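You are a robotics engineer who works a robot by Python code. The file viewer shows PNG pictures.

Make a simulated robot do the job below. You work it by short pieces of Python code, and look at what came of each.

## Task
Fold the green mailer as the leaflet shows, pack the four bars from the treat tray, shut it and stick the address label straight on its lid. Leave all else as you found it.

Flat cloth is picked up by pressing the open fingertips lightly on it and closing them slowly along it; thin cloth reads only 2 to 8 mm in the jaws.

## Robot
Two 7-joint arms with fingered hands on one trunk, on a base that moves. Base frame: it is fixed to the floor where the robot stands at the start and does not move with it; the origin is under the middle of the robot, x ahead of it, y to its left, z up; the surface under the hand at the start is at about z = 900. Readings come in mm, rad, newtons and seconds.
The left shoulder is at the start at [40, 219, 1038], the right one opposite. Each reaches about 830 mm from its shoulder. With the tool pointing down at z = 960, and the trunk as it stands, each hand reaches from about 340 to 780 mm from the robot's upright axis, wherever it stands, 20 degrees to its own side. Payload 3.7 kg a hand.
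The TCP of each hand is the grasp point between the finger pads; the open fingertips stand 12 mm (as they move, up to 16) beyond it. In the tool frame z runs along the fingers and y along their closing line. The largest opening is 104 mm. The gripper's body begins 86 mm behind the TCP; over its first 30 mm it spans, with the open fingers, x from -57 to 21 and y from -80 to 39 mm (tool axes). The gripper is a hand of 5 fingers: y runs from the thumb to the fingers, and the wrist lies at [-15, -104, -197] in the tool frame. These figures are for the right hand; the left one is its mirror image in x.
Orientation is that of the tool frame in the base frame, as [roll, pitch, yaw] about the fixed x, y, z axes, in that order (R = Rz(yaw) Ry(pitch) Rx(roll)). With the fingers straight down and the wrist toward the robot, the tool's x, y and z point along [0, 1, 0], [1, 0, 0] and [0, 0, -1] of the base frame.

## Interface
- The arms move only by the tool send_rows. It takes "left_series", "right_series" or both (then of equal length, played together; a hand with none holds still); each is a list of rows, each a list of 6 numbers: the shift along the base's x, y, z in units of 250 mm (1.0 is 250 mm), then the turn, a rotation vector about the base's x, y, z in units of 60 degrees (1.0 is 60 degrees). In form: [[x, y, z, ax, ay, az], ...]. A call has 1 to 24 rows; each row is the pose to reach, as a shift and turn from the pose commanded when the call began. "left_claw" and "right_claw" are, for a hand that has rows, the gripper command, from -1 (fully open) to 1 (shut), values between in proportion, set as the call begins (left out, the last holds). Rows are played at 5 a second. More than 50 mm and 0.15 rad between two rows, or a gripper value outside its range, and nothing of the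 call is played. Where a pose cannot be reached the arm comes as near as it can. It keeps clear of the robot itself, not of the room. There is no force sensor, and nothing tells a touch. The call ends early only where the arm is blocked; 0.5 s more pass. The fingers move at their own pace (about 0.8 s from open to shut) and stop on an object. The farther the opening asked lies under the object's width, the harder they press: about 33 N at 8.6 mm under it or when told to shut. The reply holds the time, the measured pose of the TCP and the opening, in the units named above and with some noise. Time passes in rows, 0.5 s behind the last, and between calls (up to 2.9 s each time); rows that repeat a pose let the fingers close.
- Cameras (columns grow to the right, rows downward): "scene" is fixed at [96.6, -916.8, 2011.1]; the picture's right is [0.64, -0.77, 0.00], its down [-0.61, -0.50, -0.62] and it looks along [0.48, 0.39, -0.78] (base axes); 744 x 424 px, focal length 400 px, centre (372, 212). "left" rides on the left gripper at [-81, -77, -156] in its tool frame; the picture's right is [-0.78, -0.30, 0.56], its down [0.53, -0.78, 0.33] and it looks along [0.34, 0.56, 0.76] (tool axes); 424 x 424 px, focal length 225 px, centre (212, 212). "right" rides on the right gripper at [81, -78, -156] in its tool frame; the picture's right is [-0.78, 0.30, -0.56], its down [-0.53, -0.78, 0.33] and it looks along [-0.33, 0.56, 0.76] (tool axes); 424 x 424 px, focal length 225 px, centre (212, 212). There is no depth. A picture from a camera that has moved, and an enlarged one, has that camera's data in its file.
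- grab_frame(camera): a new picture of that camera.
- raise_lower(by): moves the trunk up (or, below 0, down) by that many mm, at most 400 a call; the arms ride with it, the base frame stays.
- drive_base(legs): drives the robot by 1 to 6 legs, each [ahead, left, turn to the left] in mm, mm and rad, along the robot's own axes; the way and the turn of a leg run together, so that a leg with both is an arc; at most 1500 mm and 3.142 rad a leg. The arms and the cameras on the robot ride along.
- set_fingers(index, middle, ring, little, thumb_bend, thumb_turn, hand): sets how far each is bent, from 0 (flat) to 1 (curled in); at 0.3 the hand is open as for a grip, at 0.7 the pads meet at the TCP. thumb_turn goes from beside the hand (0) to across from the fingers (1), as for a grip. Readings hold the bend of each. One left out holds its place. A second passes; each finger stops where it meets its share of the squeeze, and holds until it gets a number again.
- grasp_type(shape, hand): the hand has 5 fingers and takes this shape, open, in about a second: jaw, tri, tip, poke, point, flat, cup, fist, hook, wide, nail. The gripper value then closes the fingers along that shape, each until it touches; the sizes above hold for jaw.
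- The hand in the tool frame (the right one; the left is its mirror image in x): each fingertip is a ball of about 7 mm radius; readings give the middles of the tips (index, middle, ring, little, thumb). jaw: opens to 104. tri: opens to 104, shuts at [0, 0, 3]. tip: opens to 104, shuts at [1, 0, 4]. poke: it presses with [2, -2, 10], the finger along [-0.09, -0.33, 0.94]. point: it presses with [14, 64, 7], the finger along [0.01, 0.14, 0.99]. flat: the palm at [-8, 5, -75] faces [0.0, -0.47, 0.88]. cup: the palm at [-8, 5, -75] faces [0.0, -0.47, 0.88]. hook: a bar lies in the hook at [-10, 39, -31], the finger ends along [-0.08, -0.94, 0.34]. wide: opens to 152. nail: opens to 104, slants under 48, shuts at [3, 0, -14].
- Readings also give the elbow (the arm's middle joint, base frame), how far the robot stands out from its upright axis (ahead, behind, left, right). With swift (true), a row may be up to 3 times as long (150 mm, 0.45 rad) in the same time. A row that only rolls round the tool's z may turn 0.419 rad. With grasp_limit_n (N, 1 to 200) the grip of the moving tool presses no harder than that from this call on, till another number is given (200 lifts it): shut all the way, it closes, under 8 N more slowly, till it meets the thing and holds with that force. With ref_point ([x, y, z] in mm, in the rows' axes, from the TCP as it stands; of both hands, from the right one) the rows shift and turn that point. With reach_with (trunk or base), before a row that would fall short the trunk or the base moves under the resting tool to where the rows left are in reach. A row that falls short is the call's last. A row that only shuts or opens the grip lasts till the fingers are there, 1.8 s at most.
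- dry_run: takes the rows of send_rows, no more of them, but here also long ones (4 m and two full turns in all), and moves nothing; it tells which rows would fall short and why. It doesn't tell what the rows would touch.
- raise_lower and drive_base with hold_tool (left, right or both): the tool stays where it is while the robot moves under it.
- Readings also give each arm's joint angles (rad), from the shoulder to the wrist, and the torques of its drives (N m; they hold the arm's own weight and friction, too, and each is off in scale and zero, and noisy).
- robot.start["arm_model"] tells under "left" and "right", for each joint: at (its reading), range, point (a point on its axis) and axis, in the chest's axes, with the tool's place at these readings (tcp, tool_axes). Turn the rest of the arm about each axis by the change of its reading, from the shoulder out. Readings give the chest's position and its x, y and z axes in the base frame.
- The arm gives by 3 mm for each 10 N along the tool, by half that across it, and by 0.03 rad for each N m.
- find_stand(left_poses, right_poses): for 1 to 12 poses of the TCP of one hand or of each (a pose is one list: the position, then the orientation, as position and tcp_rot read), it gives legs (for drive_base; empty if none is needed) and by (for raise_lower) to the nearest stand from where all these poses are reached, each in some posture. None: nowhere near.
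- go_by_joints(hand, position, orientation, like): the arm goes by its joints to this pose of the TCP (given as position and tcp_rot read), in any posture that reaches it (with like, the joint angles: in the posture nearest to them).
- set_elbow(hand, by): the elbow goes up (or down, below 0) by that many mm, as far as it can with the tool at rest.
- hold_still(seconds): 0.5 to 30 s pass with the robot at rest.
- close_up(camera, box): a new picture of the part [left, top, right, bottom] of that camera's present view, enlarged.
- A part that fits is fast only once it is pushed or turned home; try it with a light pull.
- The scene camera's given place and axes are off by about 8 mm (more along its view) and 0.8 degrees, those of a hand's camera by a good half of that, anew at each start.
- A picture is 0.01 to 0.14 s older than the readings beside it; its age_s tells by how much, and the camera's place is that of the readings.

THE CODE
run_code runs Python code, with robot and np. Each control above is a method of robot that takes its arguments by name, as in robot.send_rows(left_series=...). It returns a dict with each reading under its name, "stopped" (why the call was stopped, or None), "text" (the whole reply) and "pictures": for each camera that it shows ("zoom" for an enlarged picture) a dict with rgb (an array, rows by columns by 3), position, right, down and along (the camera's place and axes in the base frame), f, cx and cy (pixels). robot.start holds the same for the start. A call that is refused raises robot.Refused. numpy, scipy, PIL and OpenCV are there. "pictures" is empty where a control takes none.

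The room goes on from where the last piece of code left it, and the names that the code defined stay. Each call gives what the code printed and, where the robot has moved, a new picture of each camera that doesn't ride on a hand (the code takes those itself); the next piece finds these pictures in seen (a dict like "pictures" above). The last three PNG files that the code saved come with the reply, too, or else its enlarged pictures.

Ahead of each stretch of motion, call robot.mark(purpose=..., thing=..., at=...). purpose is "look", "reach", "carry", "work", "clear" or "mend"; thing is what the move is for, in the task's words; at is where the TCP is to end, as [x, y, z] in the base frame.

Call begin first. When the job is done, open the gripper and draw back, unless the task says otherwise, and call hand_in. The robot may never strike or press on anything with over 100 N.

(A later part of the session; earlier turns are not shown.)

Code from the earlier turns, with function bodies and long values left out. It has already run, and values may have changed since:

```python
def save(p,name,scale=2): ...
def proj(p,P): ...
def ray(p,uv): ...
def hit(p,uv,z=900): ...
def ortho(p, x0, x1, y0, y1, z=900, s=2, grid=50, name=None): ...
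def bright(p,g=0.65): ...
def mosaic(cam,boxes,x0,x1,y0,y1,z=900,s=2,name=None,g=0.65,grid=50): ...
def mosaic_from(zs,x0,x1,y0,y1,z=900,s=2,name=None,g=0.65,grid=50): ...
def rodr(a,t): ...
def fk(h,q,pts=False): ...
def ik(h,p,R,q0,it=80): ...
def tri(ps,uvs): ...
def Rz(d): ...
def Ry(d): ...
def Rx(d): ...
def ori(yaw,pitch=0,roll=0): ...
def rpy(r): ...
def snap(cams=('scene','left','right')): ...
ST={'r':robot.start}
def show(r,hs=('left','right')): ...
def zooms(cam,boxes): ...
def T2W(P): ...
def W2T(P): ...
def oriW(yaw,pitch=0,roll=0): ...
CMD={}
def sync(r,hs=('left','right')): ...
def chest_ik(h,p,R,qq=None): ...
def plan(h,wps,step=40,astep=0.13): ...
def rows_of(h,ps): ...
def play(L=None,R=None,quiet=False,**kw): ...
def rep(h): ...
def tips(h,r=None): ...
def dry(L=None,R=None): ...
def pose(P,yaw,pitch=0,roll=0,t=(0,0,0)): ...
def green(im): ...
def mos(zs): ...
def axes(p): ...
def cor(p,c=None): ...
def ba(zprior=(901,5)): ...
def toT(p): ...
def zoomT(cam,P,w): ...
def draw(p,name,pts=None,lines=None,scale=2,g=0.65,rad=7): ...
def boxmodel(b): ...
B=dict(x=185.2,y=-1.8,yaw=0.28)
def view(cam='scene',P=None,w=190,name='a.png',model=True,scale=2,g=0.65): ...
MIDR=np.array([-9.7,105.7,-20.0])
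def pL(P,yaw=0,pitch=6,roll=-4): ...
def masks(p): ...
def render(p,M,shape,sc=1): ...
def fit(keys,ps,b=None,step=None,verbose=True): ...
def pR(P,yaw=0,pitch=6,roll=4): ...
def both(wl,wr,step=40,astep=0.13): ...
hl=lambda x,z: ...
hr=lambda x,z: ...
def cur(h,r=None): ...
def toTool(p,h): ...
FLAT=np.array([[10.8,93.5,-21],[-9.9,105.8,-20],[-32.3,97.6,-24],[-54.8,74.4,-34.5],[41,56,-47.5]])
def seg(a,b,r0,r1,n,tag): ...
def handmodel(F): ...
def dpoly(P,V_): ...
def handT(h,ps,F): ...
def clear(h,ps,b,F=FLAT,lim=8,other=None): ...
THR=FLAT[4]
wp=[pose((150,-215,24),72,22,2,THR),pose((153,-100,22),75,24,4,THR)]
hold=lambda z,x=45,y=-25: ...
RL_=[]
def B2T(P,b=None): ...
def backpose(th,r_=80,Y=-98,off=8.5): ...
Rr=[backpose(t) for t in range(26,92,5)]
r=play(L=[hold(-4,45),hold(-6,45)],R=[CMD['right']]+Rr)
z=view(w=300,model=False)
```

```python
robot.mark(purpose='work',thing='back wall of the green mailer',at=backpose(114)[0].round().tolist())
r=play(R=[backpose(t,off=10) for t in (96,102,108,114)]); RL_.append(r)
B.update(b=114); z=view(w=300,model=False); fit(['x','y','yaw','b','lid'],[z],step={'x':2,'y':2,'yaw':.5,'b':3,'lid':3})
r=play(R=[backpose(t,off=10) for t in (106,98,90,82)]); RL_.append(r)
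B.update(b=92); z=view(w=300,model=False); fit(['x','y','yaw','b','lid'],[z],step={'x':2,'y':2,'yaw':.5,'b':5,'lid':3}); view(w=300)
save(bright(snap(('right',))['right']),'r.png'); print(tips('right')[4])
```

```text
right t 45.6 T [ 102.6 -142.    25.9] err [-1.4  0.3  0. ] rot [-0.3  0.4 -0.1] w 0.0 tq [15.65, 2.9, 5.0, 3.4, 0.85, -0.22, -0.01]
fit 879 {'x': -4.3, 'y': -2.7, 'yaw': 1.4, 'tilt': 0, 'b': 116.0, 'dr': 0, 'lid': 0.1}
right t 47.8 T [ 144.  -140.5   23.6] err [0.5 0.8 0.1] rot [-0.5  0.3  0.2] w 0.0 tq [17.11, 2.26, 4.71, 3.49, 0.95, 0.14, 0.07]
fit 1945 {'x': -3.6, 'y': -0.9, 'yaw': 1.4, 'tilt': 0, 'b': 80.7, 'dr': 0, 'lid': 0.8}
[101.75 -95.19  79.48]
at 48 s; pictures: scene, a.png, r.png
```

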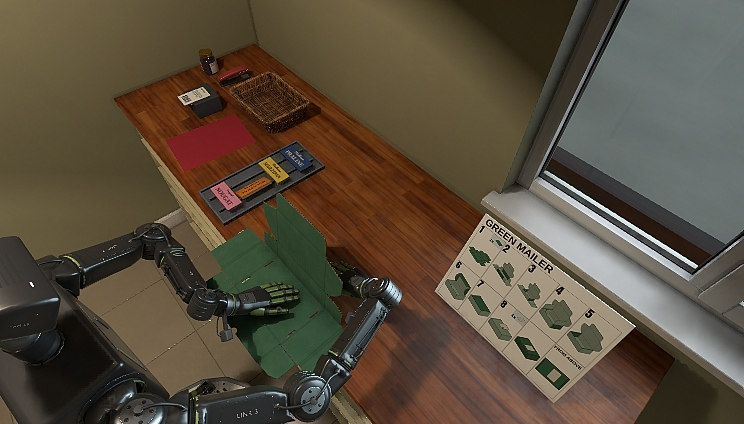

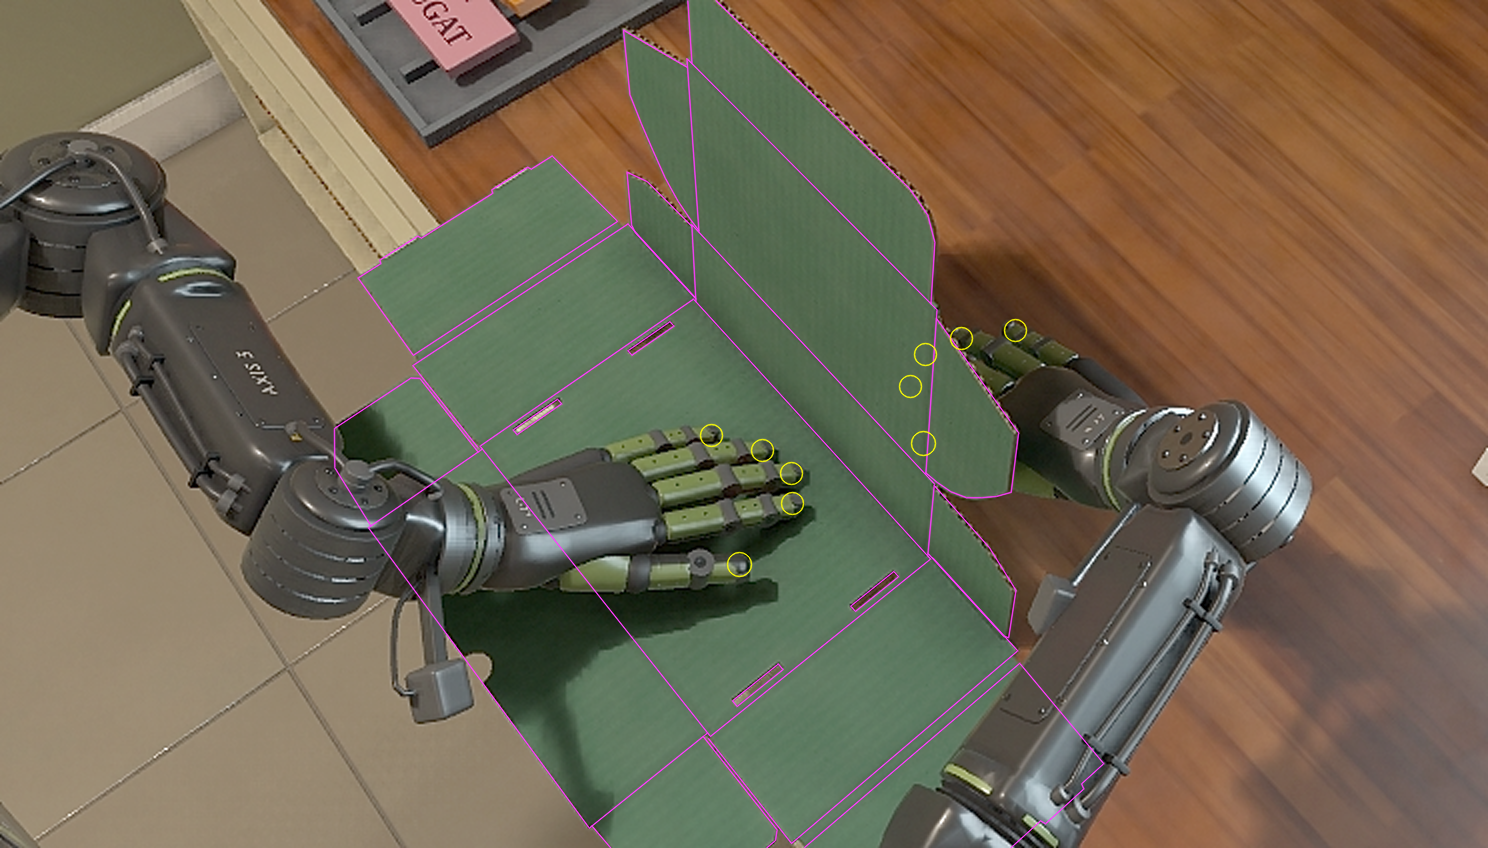

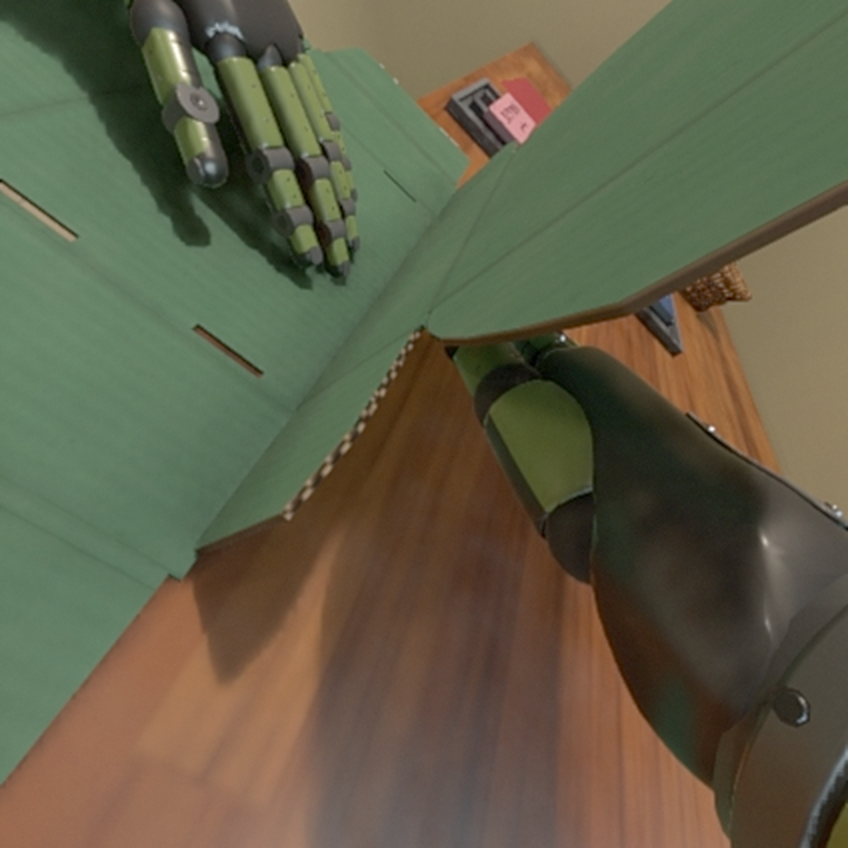

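```python
r=play(R=[backpose(t,off=10) for t in (74,66,58)]); RL_.append(r)
B.update(b=66); z=view(w=300,model=False); fit(['x','y','yaw','b','lid'],[z],step={'x':2,'y':2,'yaw':.5,'b':5,'lid':3}); view(w=300)
print(clear('right',CMD['right'],B))
```

```text
right t 49.0 T [ 168.2 -137.5    4.7] err [0.2 1.5 0.7] rot [-0.3  0.2 -0.1] w 0.0 tq [17.32, 3.34, 4.25, 3.94, 0.91, 0.16, 0.05]
fit 1355 {'x': -3.7, 'y': -1.0, 'yaw': 1.1, 'tilt': 0, 'b': 58.3, 'dr': 0, 'lid': 0.0}
{'b': ('thumb', 2.4), 'ebr': ('thumb', 6.3), 'lid': ('thumb', 2.1), 'dr': ('palm', 1.3)}
at 49 s; pictures: scene, a.png
```

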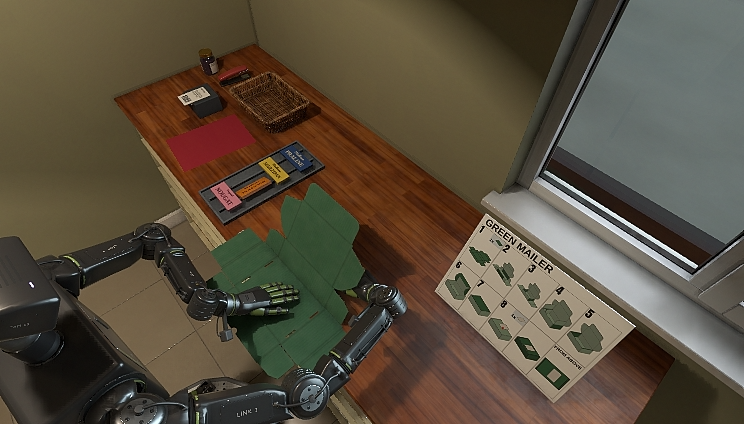

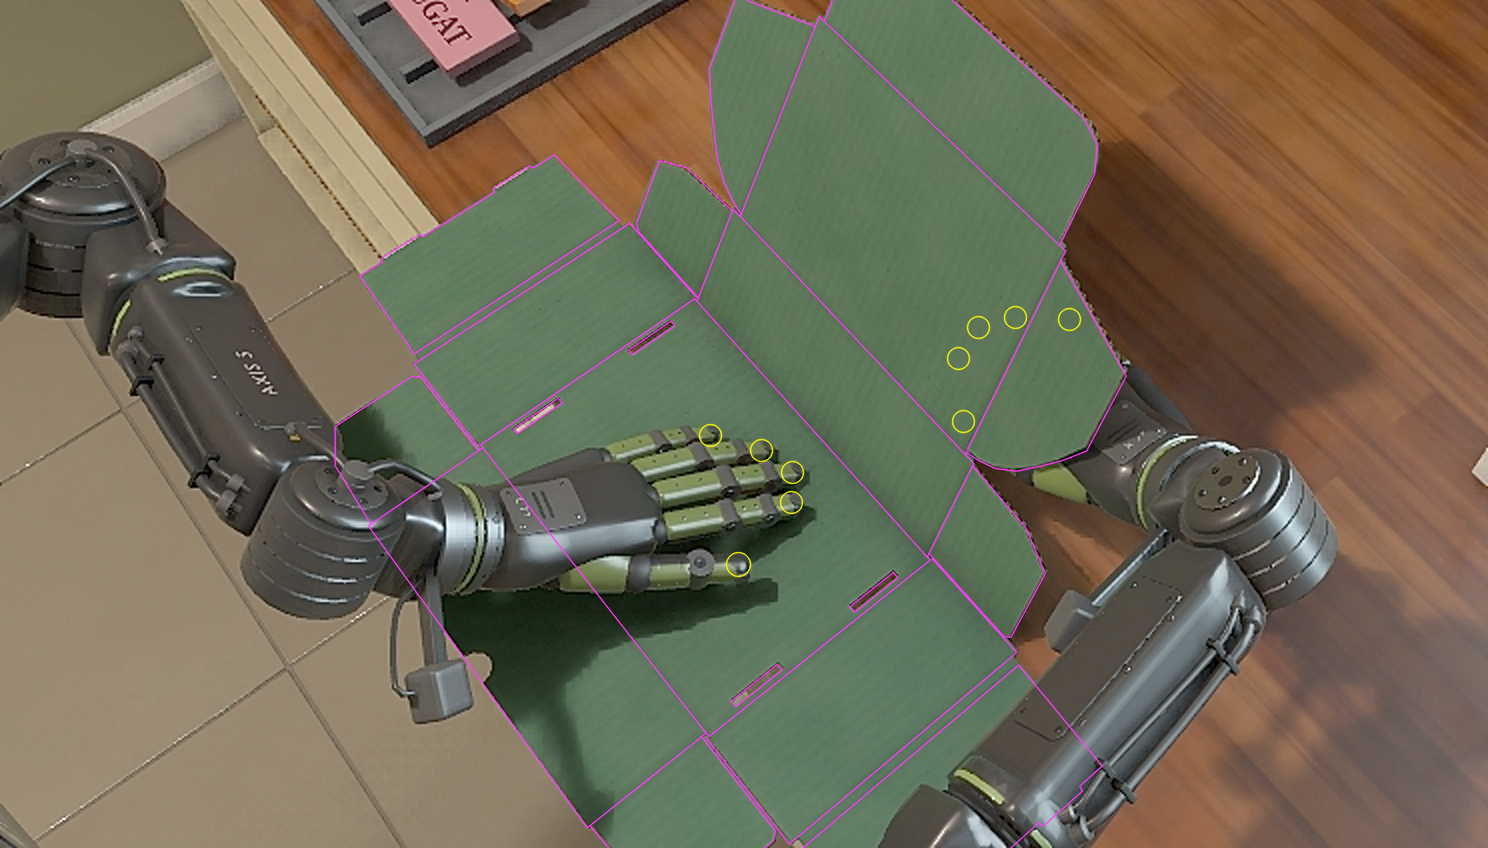

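```python
r=play(R=[backpose(t,off=10) for t in (50,43,36)]); RL_.append(r)
B.update(b=45); z=view(w=300,model=False); fit(['x','y','yaw','b','lid'],[z],step={'x':2,'y':2,'yaw':.5,'b':5,'lid':3}); view(w=300)
print(clear('right',CMD['right'],B)); rep('left')
save(bright(snap(('right',))['right']),'r.png')
```

```text
right t 50.1 T [ 180.6 -135.4  -24.4] err [-0.1  1.8  0.4] rot [-0.3  0.2  0.4] w 0.0 tq [16.62, 3.27, 3.46, 3.8, 0.8, 0.16, 0.1]
fit 1271 {'x': -4.3, 'y': -1.1, 'yaw': 1.4, 'tilt': 0, 'b': 40.3, 'dr': 0, 'lid': 2.5}
{'b': ('thumb', 6.4), 'ebr': ('thumb', 6.6), 'lid': ('thumb', 6.5), 'dr': ('palm', -1.3)}
left t 50.1 T [-54.5 -18.9 -28. ] err [ 4.3 -0.4  8. ] rot [-0.7 -3.  -0.2] w 0.0 tq [6.66, 0.24, 1.34, 0.68, 1.75, -0.37, 0.18]
at 50 s; pictures: scene, a.png, r.png
```

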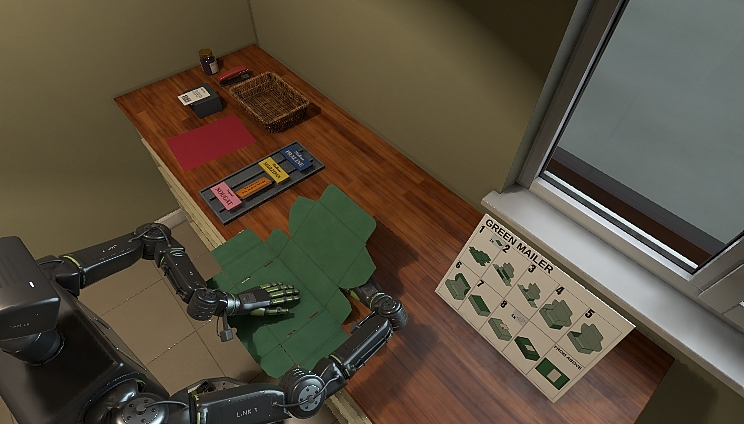

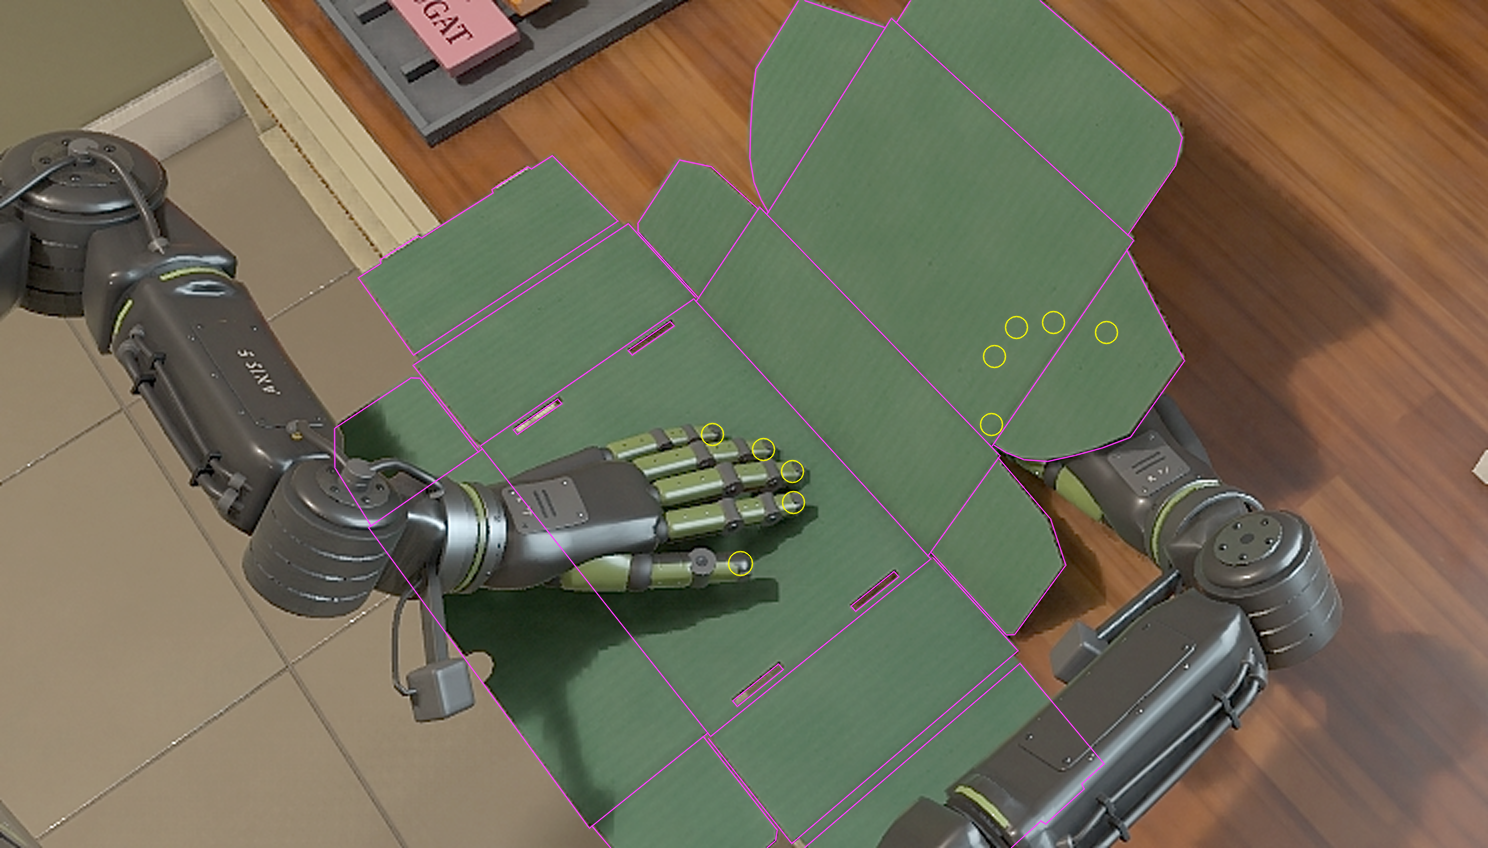

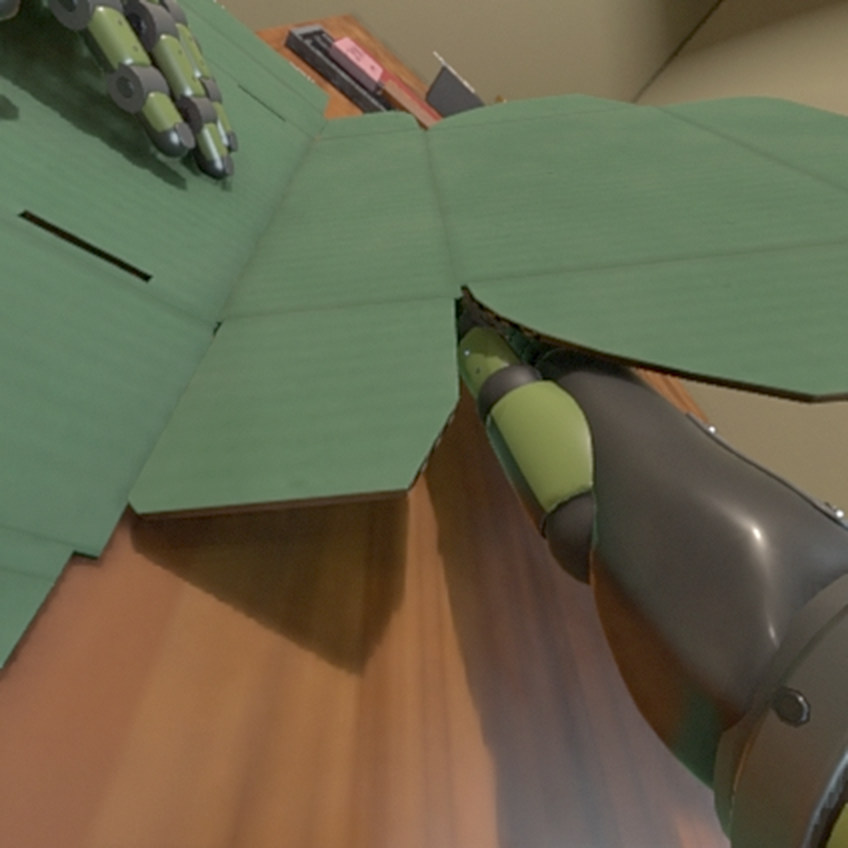

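```python
ps=pose(B2T((150,-112,24)),76,24,4,THR)
r=play(R=plan('right',[ps],step=10)); RL_.append(r)
z=view(w=300,model=False); pc=toT(snap(('right',))['right']); fit(['x','y','yaw','b','lid'],[z],step={'x':2,'y':2,'yaw':.5,'b':5,'lid':3}); view(w=300)
print(clear('right',CMD['right'],B,lim=20))
draw(pc,'r.png',lines=list(boxmodel(B).values()))
```

```text
right t 51.2 T [ 178.1 -147.7  -44.1] err [0.7 0.6 0.6] rot [-0.1  0.   0.4] w 0.0 tq [16.97, 3.4, 3.86, 4.1, 0.92, 0.09, 0.04]
fit 1325 {'x': -4.3, 'y': -1.1, 'yaw': 1.3, 'tilt': 0, 'b': 40.0, 'dr': 0, 'lid': 2.9}
{'b': ('thumb', 19.6), 'ebr': ('thumb', 16.2), 'dr': ('palm', 18.5), 'table': ('index', 6.2)}
at 51 s; pictures: scene, a.png, r.png
```

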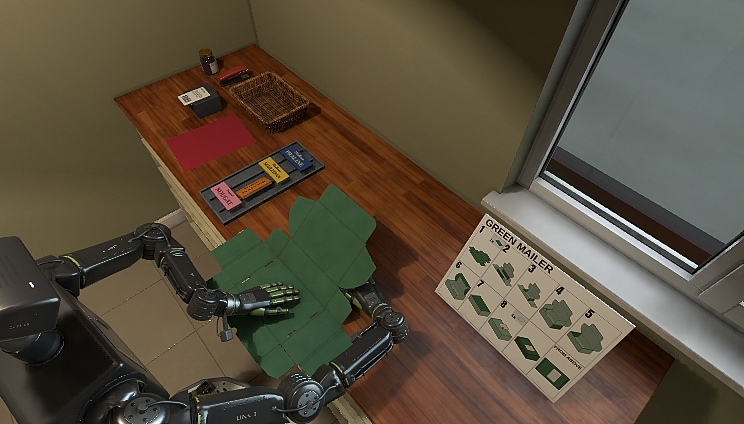

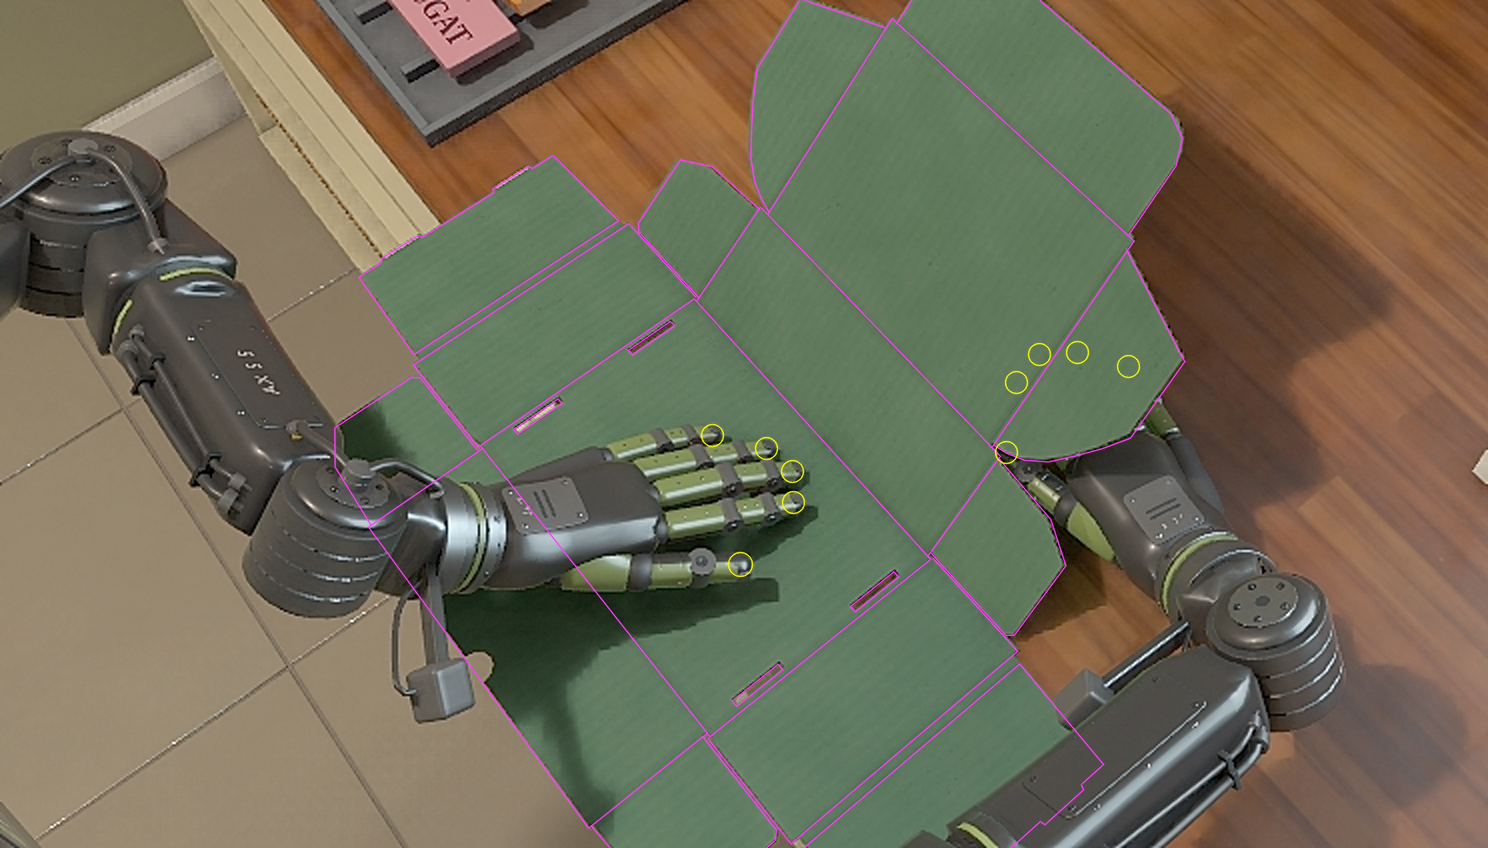

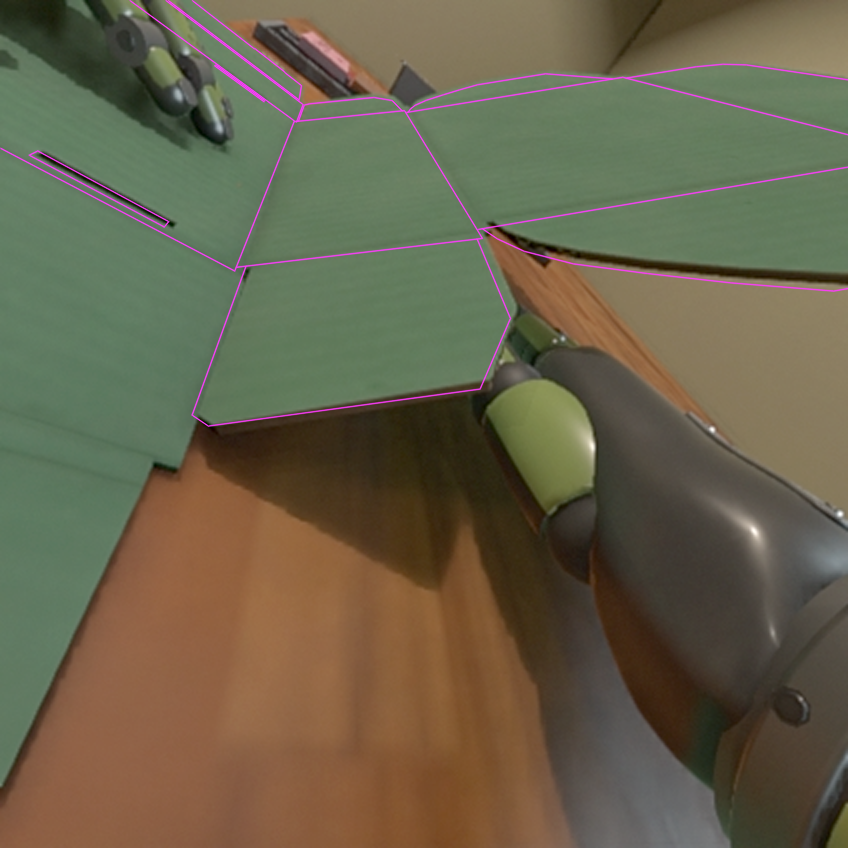

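```python
def backpose2(th,r_=72,Y=-95,off=9.5):
    a=np.radians(th); yaw=np.interp(th,[22,35,50,70,90,110,130,175],[75,80,85,92,98,100,100,95]); pit=np.interp(th,[22,35,50,70,90,110,140,175],[24,21,17,12,8,6,8,10]); rol=np.interp(th,[22,50,115,175],[4,0,0,-32])
    return pose(B2T((79+r_*np.cos(a)+off*np.sin(a),Y,1.8+r_*np.sin(a)-off*np.cos(a))),yaw,pit,rol,THR)
B['lid']=1
side_hold=lambda z,x=30,y=235:pL((x,y,z),-60,4,-3)
for th in (40,50,70,90,120,130,140,150,160,170,175):
    ps=backpose2(th,r_=np.interp(th,[90,130],[80,70])); b=dict(B,b=th)
    print(th,clear('right',ps,b),chest_ik('right',*ps)[1].round(),'L',clear('left',hold(8),b,lim=25), clear('left',side_hold(8),b,lim=25))
```

```text
40 {'b': ('thumb', 0.8), 'ebr': ('thumb', 2.0), 'lid': ('thumb', -0.2), 'dr': ('palm', -9.5)} 0.0 L {'base': ('middle', -1.4), 'b': ('middle', 23.3), 'table': ('middle', 1.2)} {'il': ('middle', -1.4), 'table': ('middle', 1.2)}
50 {'b': ('thumb', 1.0), 'ebr': ('thumb', 3.8), 'lid': ('thumb', 0.3), 'dr': ('palm', -6.1)} 0.0 L {'base': ('middle', -1.4), 'b': ('middle', 23.3), 'table': ('middle', 1.2)} {'il': ('middle', -1.4), 'table': ('middle', 1.2)}
70 {'b': ('thumb', 1.0), 'lid': ('thumb', 0.7), 'dr': ('thumb', 3.3)} 0.0 L {'base': ('middle', -1.4), 'b': ('middle', 23.3), 'table': ('middle', 1.2)} {'il': ('middle', -1.4), 'table': ('middle', 1.2)}
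90 {'b': ('thumb', 1.0), 'lid': ('thumb', 0.7), 'dr': ('thumb', 6.1)} 0.0 L {'base': ('middle', -1.4), 'b': ('middle', 22.6), 'table': ('middle', 1.2)} {'il': ('middle', -1.4), 'table': ('middle', 1.2)}
120 {'b': ('thumb', 0.7), 'lid': ('thumb', 2.2)} 0.0 L {'base': ('middle', -1.4), 'b': ('middle', 15.3), 'table': ('middle', 1.2)} {'il': ('middle', -1.4), 'table': ('middle', 1.2)}
130 {'b': ('thumb', 0.7), 'lid': ('thumb', 3.6)} 0.0 L {'base': ('middle', -1.4), 'b': ('middle', 11.4), 'lid': ('middle', 20.9), 'table': ('middle', 1.2)} {'il': ('middle', -1.4), 'table': ('middle', 1.2)}
140 {'b': ('thumb', 0.7), 'lid': ('thumb', 3.6)} 0.0 L {'base': ('middle', -1.4), 'b': ('middle', 6.9), 'lid': ('flange', 6.2), 't': ('wrist', -24.4), 'table': ('middle', 1.2)} {'il': ('middle', -1.4), 'table': ('middle', 1.2)}
150 {'b': ('thumb', 0.7), 'lid': ('thumb', 3.6)} 0.0 L {'base': ('middle', -1.4), 'b': ('middle', -6.0), 'lid': ('flange', -31.7), 't': ('wrist', -41.5), 'table': ('middle', 1.2)} {'il': ('middle', -1.4), 'table': ('middle', 1.2)}
160 {'b': ('thumb', 0.7), 'lid': ('thumb', 3.6)} 0.0 L {'base': ('middle', -1.4), 'b': ('index', -9.2), 'lid': ('thumb', -11.6), 't': ('flange', -2.3), 'table': ('middle', 1.2)} {'il': ('middle', -1.4), 'table': ('middle', 1.2)}
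170 {'b': ('thumb', 0.7), 'lid': ('thumb', 3.6)} 0.0 L {'base': ('middle', -1.4), 'b': ('index', -7.1), 'lid': ('index', 4.3), 'table': ('middle', 1.2)} {'il': ('middle', -1.4), 'table': ('middle', 1.2)}
175 {'base': ('thumb', 6.8), 'b': ('thumb', 0.7), 'ebr': ('thumb', 7.9), 'lid': ('thumb', 3.6)} 0.0 L {'base': ('middle', -1.4), 'b': ('index', -4.3), 'lid': ('index', 10.1), 'table': ('middle', 1.2)} {'il': ('middle', -1.4), 'table': ('middle', 1.2)}
at 51 s; pictures: none, as the robot has not moved
```

```python
bp=lambda th:backpose2(th,r_=np.interp(th,[90,130],[80,70]))
Lp=plan('left',[hold(10),pL((25,0,22),-10,6,-4),pL((20,150,25),-22,5,-3),side_hold(24),side_hold(12),side_hold(2)])
for ps in Lp: 
    c=clear('left',ps,dict(B,b=129),lim=15); 
    print({k:v for k,v in c.items() if k in('b','lid','t','dl','ebl')},chest_ik('left',*ps)[1].round(),end='; ')
robot.mark(purpose='work',thing='back wall of the green mailer',at=bp(128)[0].round().tolist())
r=play(R=[pose(B2T((150,-100,32)),77,23,3,THR)]+[bp(t) for t in (36,42,50,58,66,74,82,90,98,106,114,121,128)]); RL_.append(r)
B.update(b=128); z=view(w=300,model=False); fit(['x','y','yaw','b','lid'],[z],step={'x':2,'y':2,'yaw':.5,'b':3,'lid':3})
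robot.mark(purpose='reach',thing='left side panel of the green mailer',at=Lp[-1][0].round().tolist())
r=play(L=Lp); rep('right')
z=view(w=300,model=False); fit(['x','y','yaw','b','lid'],[z],step={'x':2,'y':2,'yaw':.5,'b':3,'lid':3}); view(w=300)
```

```text
{'b': ('middle', 10.6)} 0.0; {} 0.0; {} 0.0; {} 0.0; {} 0.0; {} 0.0; {} 0.0; {'ebl': ('ring', 9.6)} 0.0; {'ebl': ('ring', 5.8)} 0.0; {'ebl': ('middle', 9.6)} 0.0; {'ebl': ('middle', 11.2)} 0.0; {} 0.0; {} 0.0; {} 0.0; {} 0.0; right t 54.4 T [  94.6 -135.1   16.1] err [-0.8  1.4  1.8] rot [-0.   0.5 -0.2] w 0.0 tq [13.08, 4.28, 5.34, 2.75, 0.46, -0.02, -0.18]
fit 765 {'x': -4.0, 'y': -1.1, 'yaw': 1.4, 'tilt': 0, 'b': 126.3, 'dr': 0, 'lid': 1.8}
left t 57.8 T [-30.7 321.4 -21.8] err [1.2 1.6 2.8] rot [-1.1 -0.4 -0.1] w 0.0 tq [10.19, 1.64, 5.44, 0.97, 0.27, 0.16, 0.07]
right t 57.8 T [  95.5 -134.4   14.9] err [0.1 2.1 0.6] rot [-0.1  0.2 -0.1] w 0.0 tq [14.88, 3.62, 6.11, 2.6, 0.73, 0.43, 0.0]
fit 37497 {'x': -9.0, 'y': 1.1, 'yaw': -2.3, 'tilt': 0, 'b': 176.2, 'dr': 0, 'lid': -1.2}
at 58 s; pictures: scene, a.png
```

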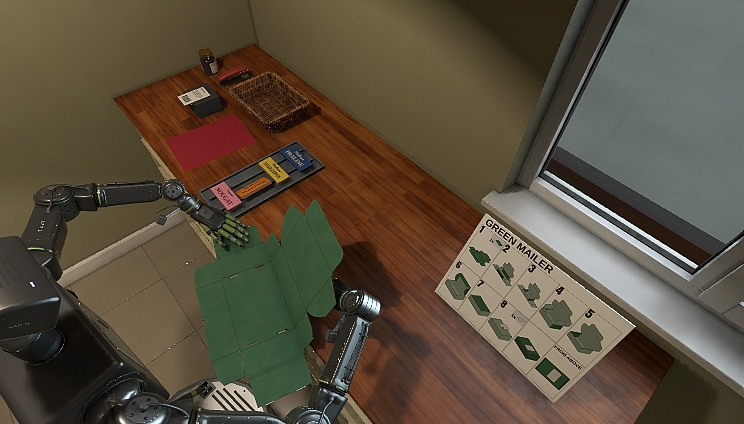

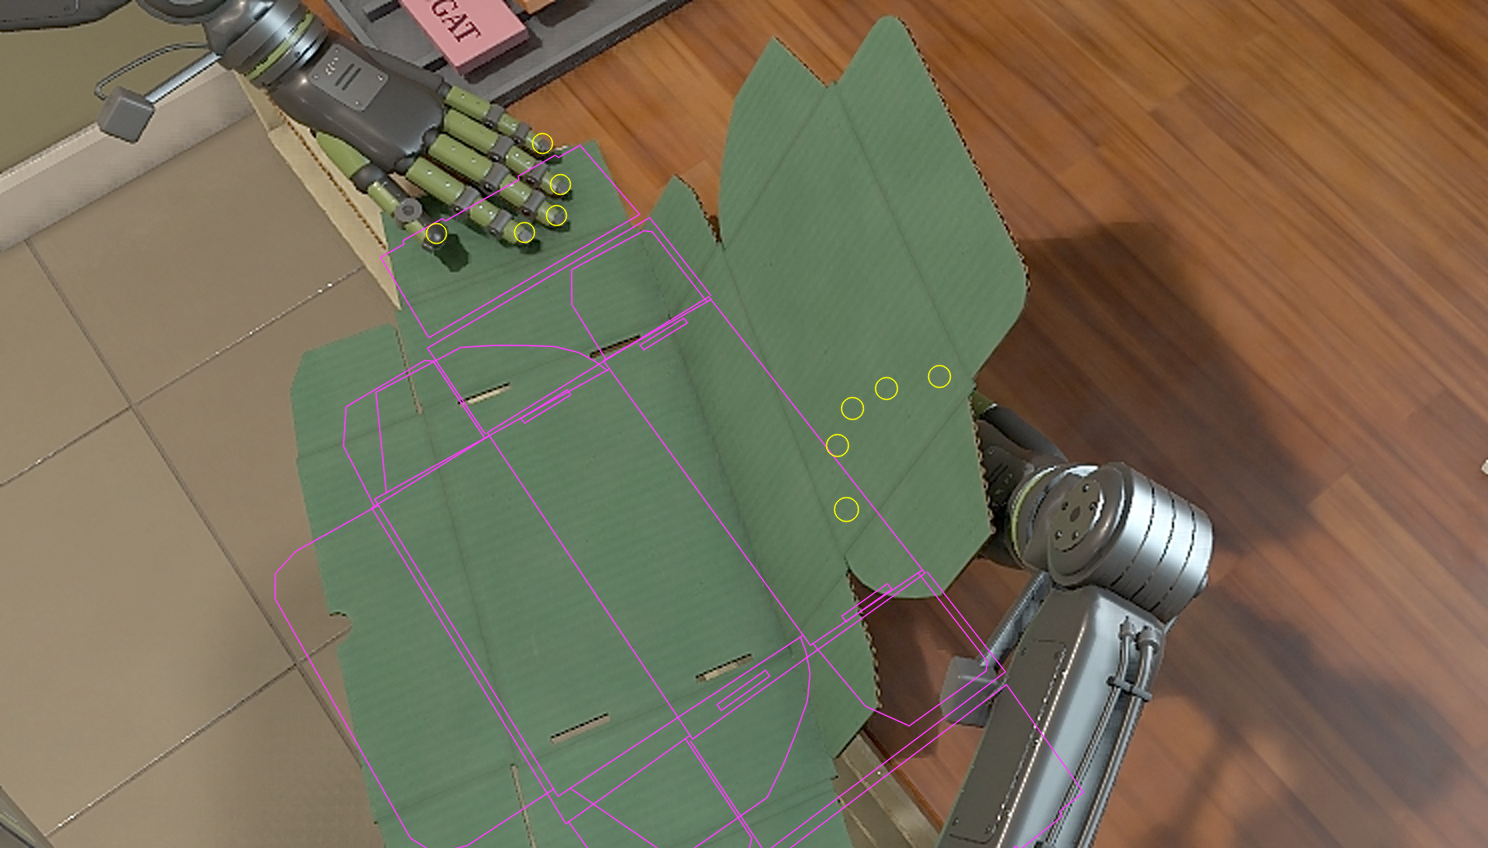

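```python
B.update(x=-62,y=-10,yaw=-17,b=55,lid=2); z=view(w=340,model=False,P=(-20,0,50)); pl_=toT(snap(('left',))['left']); pr_=toT(snap(('right',))['right'])
fit(['x','y','yaw','b','lid'],[z],step={'x':8,'y':8,'yaw':3,'b':8,'lid':3}); view(w=340,P=(-20,0,50))
draw(pl_,'l.png',lines=list(boxmodel(B).values())); draw(pr_,'r.png',lines=list(boxmodel(B).values()))
print(tips('left')); print(clear('right',CMD['right'],B,lim=20))
```

```text
fit 1637 {'x': -67.1, 'y': 27.7, 'yaw': -16.1, 'tilt': 0, 'b': 50.8, 'dr': 0, 'lid': 5.7}
[[  8.31 233.87  13.94]
 [ 32.23 235.44   9.08]
 [ 47.15 255.93   8.57]
 [ 53.92 287.49  17.06]
 [-37.76 256.86  32.14]]
{'b': ('thumb', 1.0), 'lid': ('thumb', -1.4), 'dr': ('flange', 5.5)}
at 58 s; pictures: a.png, l.png, r.png
```

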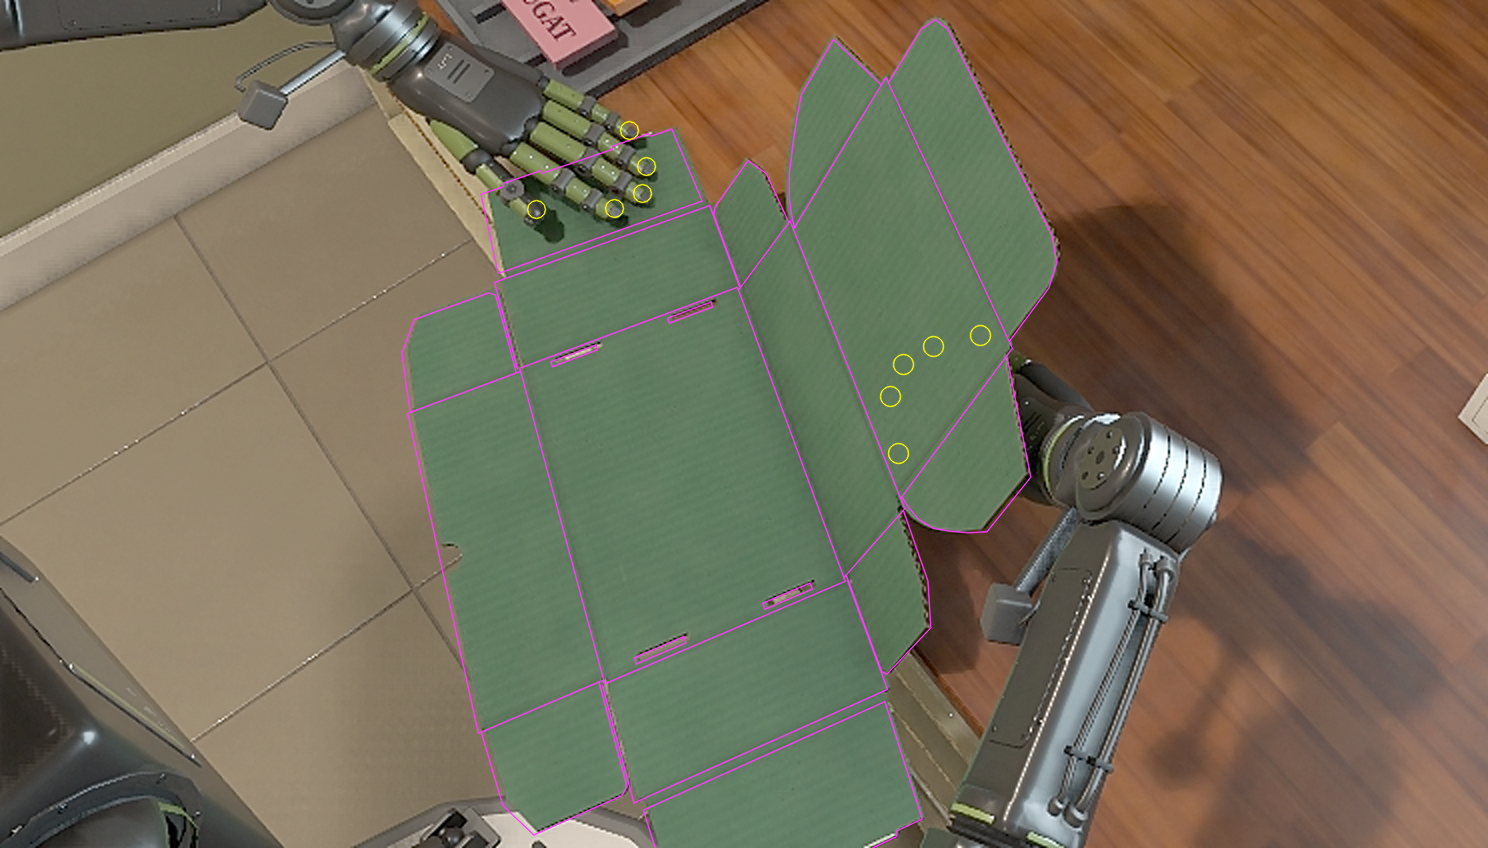

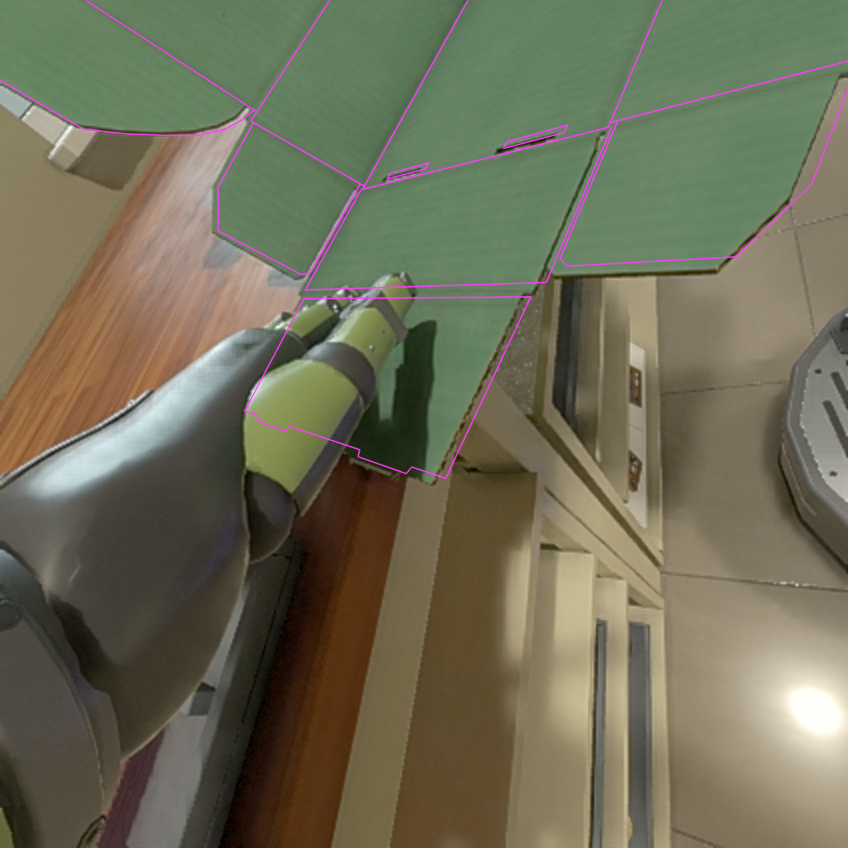

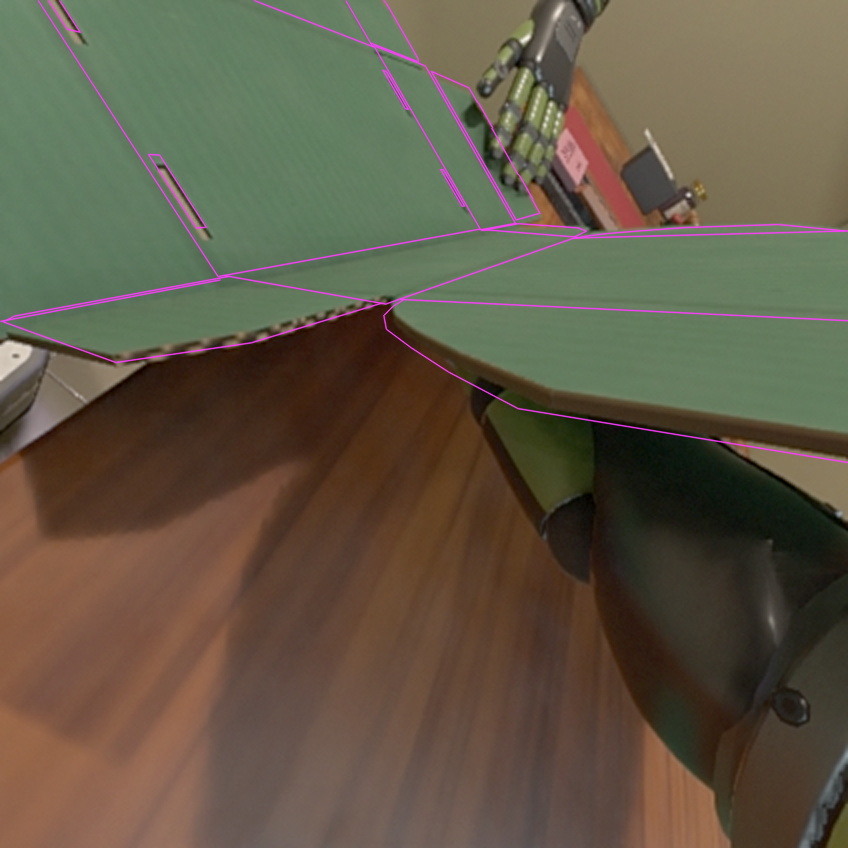

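```python
def pB(P,yaw,pitch=0,roll=0,t=MIDR,b=None):
    b=b or B; return pose(B2T(P,b),yaw+b['yaw'],pitch,roll,t)
def T2B(P,b=None):
    b=b or B; return (np.array(P,float)-[b['x'],b['y'],0])@Rz(b['yaw'])
def check(h,seq,b=None,F=FLAT,lim=5,other=None):
    q=ST['r'][h+'_joint angles']
    for i,ps in enumerate(seq):
        q,e,er=chest_ik(h,*ps,qq=q)
        c=clear(h,ps,b or B,F=F,lim=lim,other=other)
        if c or e>1: print(i,W2T(ps[0]).round(),c,'IK' if e>1 else '',round(e) if e>1 else '')
print(T2B(tips('right')))
wp=[pB((185,-130,45),108,8,-3),pB((160,-225,45),92,6,0),pB((90,-235,45),70,4,0),pB((35,-170,40),45,2,0),pB((45,-15,24),22,0,0),pB((70,-12,17),20,0,0)]
Rr=plan('right',wp); check('right',Rr,other=(CMD['left'],FLAT)); dry(R=Rr)
```

```text
[[147.23 -34.7   49.38]
 [163.63 -14.01  46.95]
 [186.53 -14.01  53.93]
 [216.56 -25.56  64.96]
 [137.52 -84.29  64.63]]
0 [  87. -175.   13.] {'dr': ('thumb', 2.4)}  
10 [-146. -244.   17.] {} IK 3
11 [-162. -216.   17.] {} IK 29
12 [-177. -188.   16.] {} IK 55
13 [-169. -150.   14.] {} IK 62
14 [-160. -113.   11.] {} IK 64
15 [-151.  -75.    9.] {} IK 67
16 [-143.  -38.    6.] {} IK 74
17 [-134.   -0.    4.] {} IK 86
18 [-109.   -1.   -3.] {} IK 85
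right hand would fall short: row 11, 12, 13, 14, 15, 16, 17, 18, 19 (row 11: joint 4 at its end (1 is at the shoulder); short by 4.0 mm and 0.017 rad; another posture of the arm reaches the last pose; with reach_with the robot looks for a place from which the rows are in reach)
right fingertips at the last pose, as now bent (base frame): [[346.0, -343.0, 920.0], [354.0, -367.0, 915.0], [343.0, -387.0, 920.0], [320.0, -408.0, 931.0], [310.0, -312.0, 943.0]]
at 58 s; pictures: scene
```

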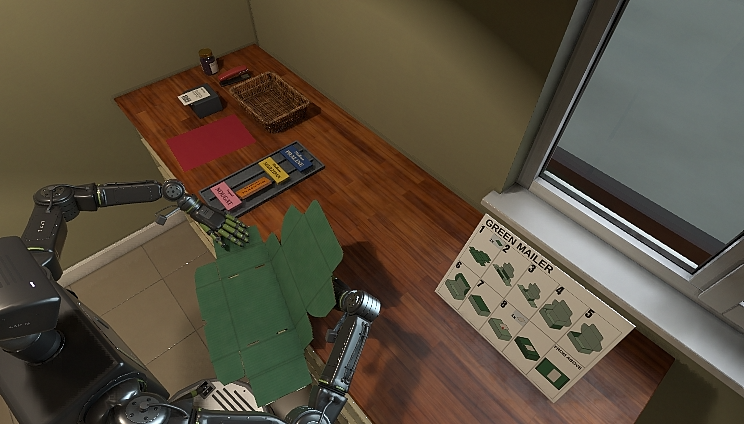

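```python
wp=[pB((195,-130,42),108,8,-3),pB((165,-230,42),100,6,0),pB((60,-225,42),85,4,0),pB((30,-130,35),80,2,0),pB((45,5,20),72,0,0),pB((57,8,18),72,0,0)]
Rr=plan('right',wp); check('right',Rr,other=(CMD['left'],FLAT)); dry(R=Rr)
piv=np.array([40,245,0.])
def rotB(b,a):
    c=(np.array([b['x'],b['y'],0])-piv)@Rz(a).T+piv; return dict(b,x=c[0],y=c[1],yaw=b['yaw']+a)
push=[pB((61,8,17),72,0,0,b=rotB(B,a)) for a in np.linspace(0,16,9)]
check('right',push,lim=-50); print(rotB(B,16))
```

```text
16 [-90. -62.   0.] {} IK 11
17 [-77. -63.  -2.] {'b': ('little', 2.9)} IK 10
every row is in reach
right fingertips at the last pose, as now bent (base frame): [[328.0, -334.0, 921.0], [352.0, -343.0, 916.0], [361.0, -364.0, 921.0], [363.0, -395.0, 932.0], [281.0, -344.0, 944.0]]
{'x': np.float64(-3.055130215960041), 'y': np.float64(6.597072664602678), 'yaw': -0.10000000000000142, 'tilt': 0, 'b': 50.8, 'dr': 0, 'lid': 5.7}
at 58 s; pictures: scene
```

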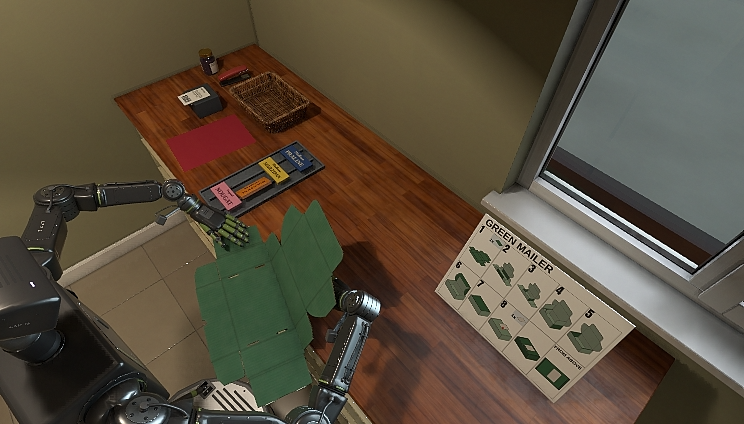

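```python
robot.mark(purpose='mend',thing='green mailer',at=push[-1][0].round().tolist())
r=play(R=Rr[:11]); RL_.append(r)
z=view(w=340,model=False,P=(-20,0,50)); b1=dict(B); fit(['x','y','yaw','b','lid'],[z],b=b1,step={'x':2,'y':2,'yaw':1,'b':4,'lid':3})
if abs(b1['x']-B['x'])<6 and abs(b1['yaw']-B['yaw'])<2:
    r=play(R=Rr[11:]+push); RL_.append(r)
    B.update(rotB(b1,16)); z=view(w=340,model=False,P=(20,0,50)); fit(['x','y','yaw','b','lid'],[z],step={'x':4,'y':4,'yaw':2,'b':4,'lid':3})
view(w=340,P=(20,0,50))
```

```text
right t 61.2 T [-120.8 -264.1   14.7] err [1.1 0.2 1.1] rot [-0.2  0.4  0.4] w 0.0 tq [4.21, 9.7, 4.85, -0.38, 0.29, 0.23, 0.1]
fit 1154 {'x': -66.6, 'y': 29.1, 'yaw': -16.4, 'tilt': 0, 'b': 43.9, 'dr': 0, 'lid': 4.6}
right t 66.2 T [ 16.8 -81.6  -3.5] err [ 0.9  1.4 -0.5] rot [0.  0.1 0.2] w 0.0 tq [11.06, 5.07, 6.11, 2.32, -0.1, 0.74, 0.08]
fit 905 {'x': -24.9, 'y': 16.7, 'yaw': -5.6, 'tilt': 0, 'b': 21.0, 'dr': 0, 'lid': 9.2}
at 66 s; pictures: scene, a.png
```

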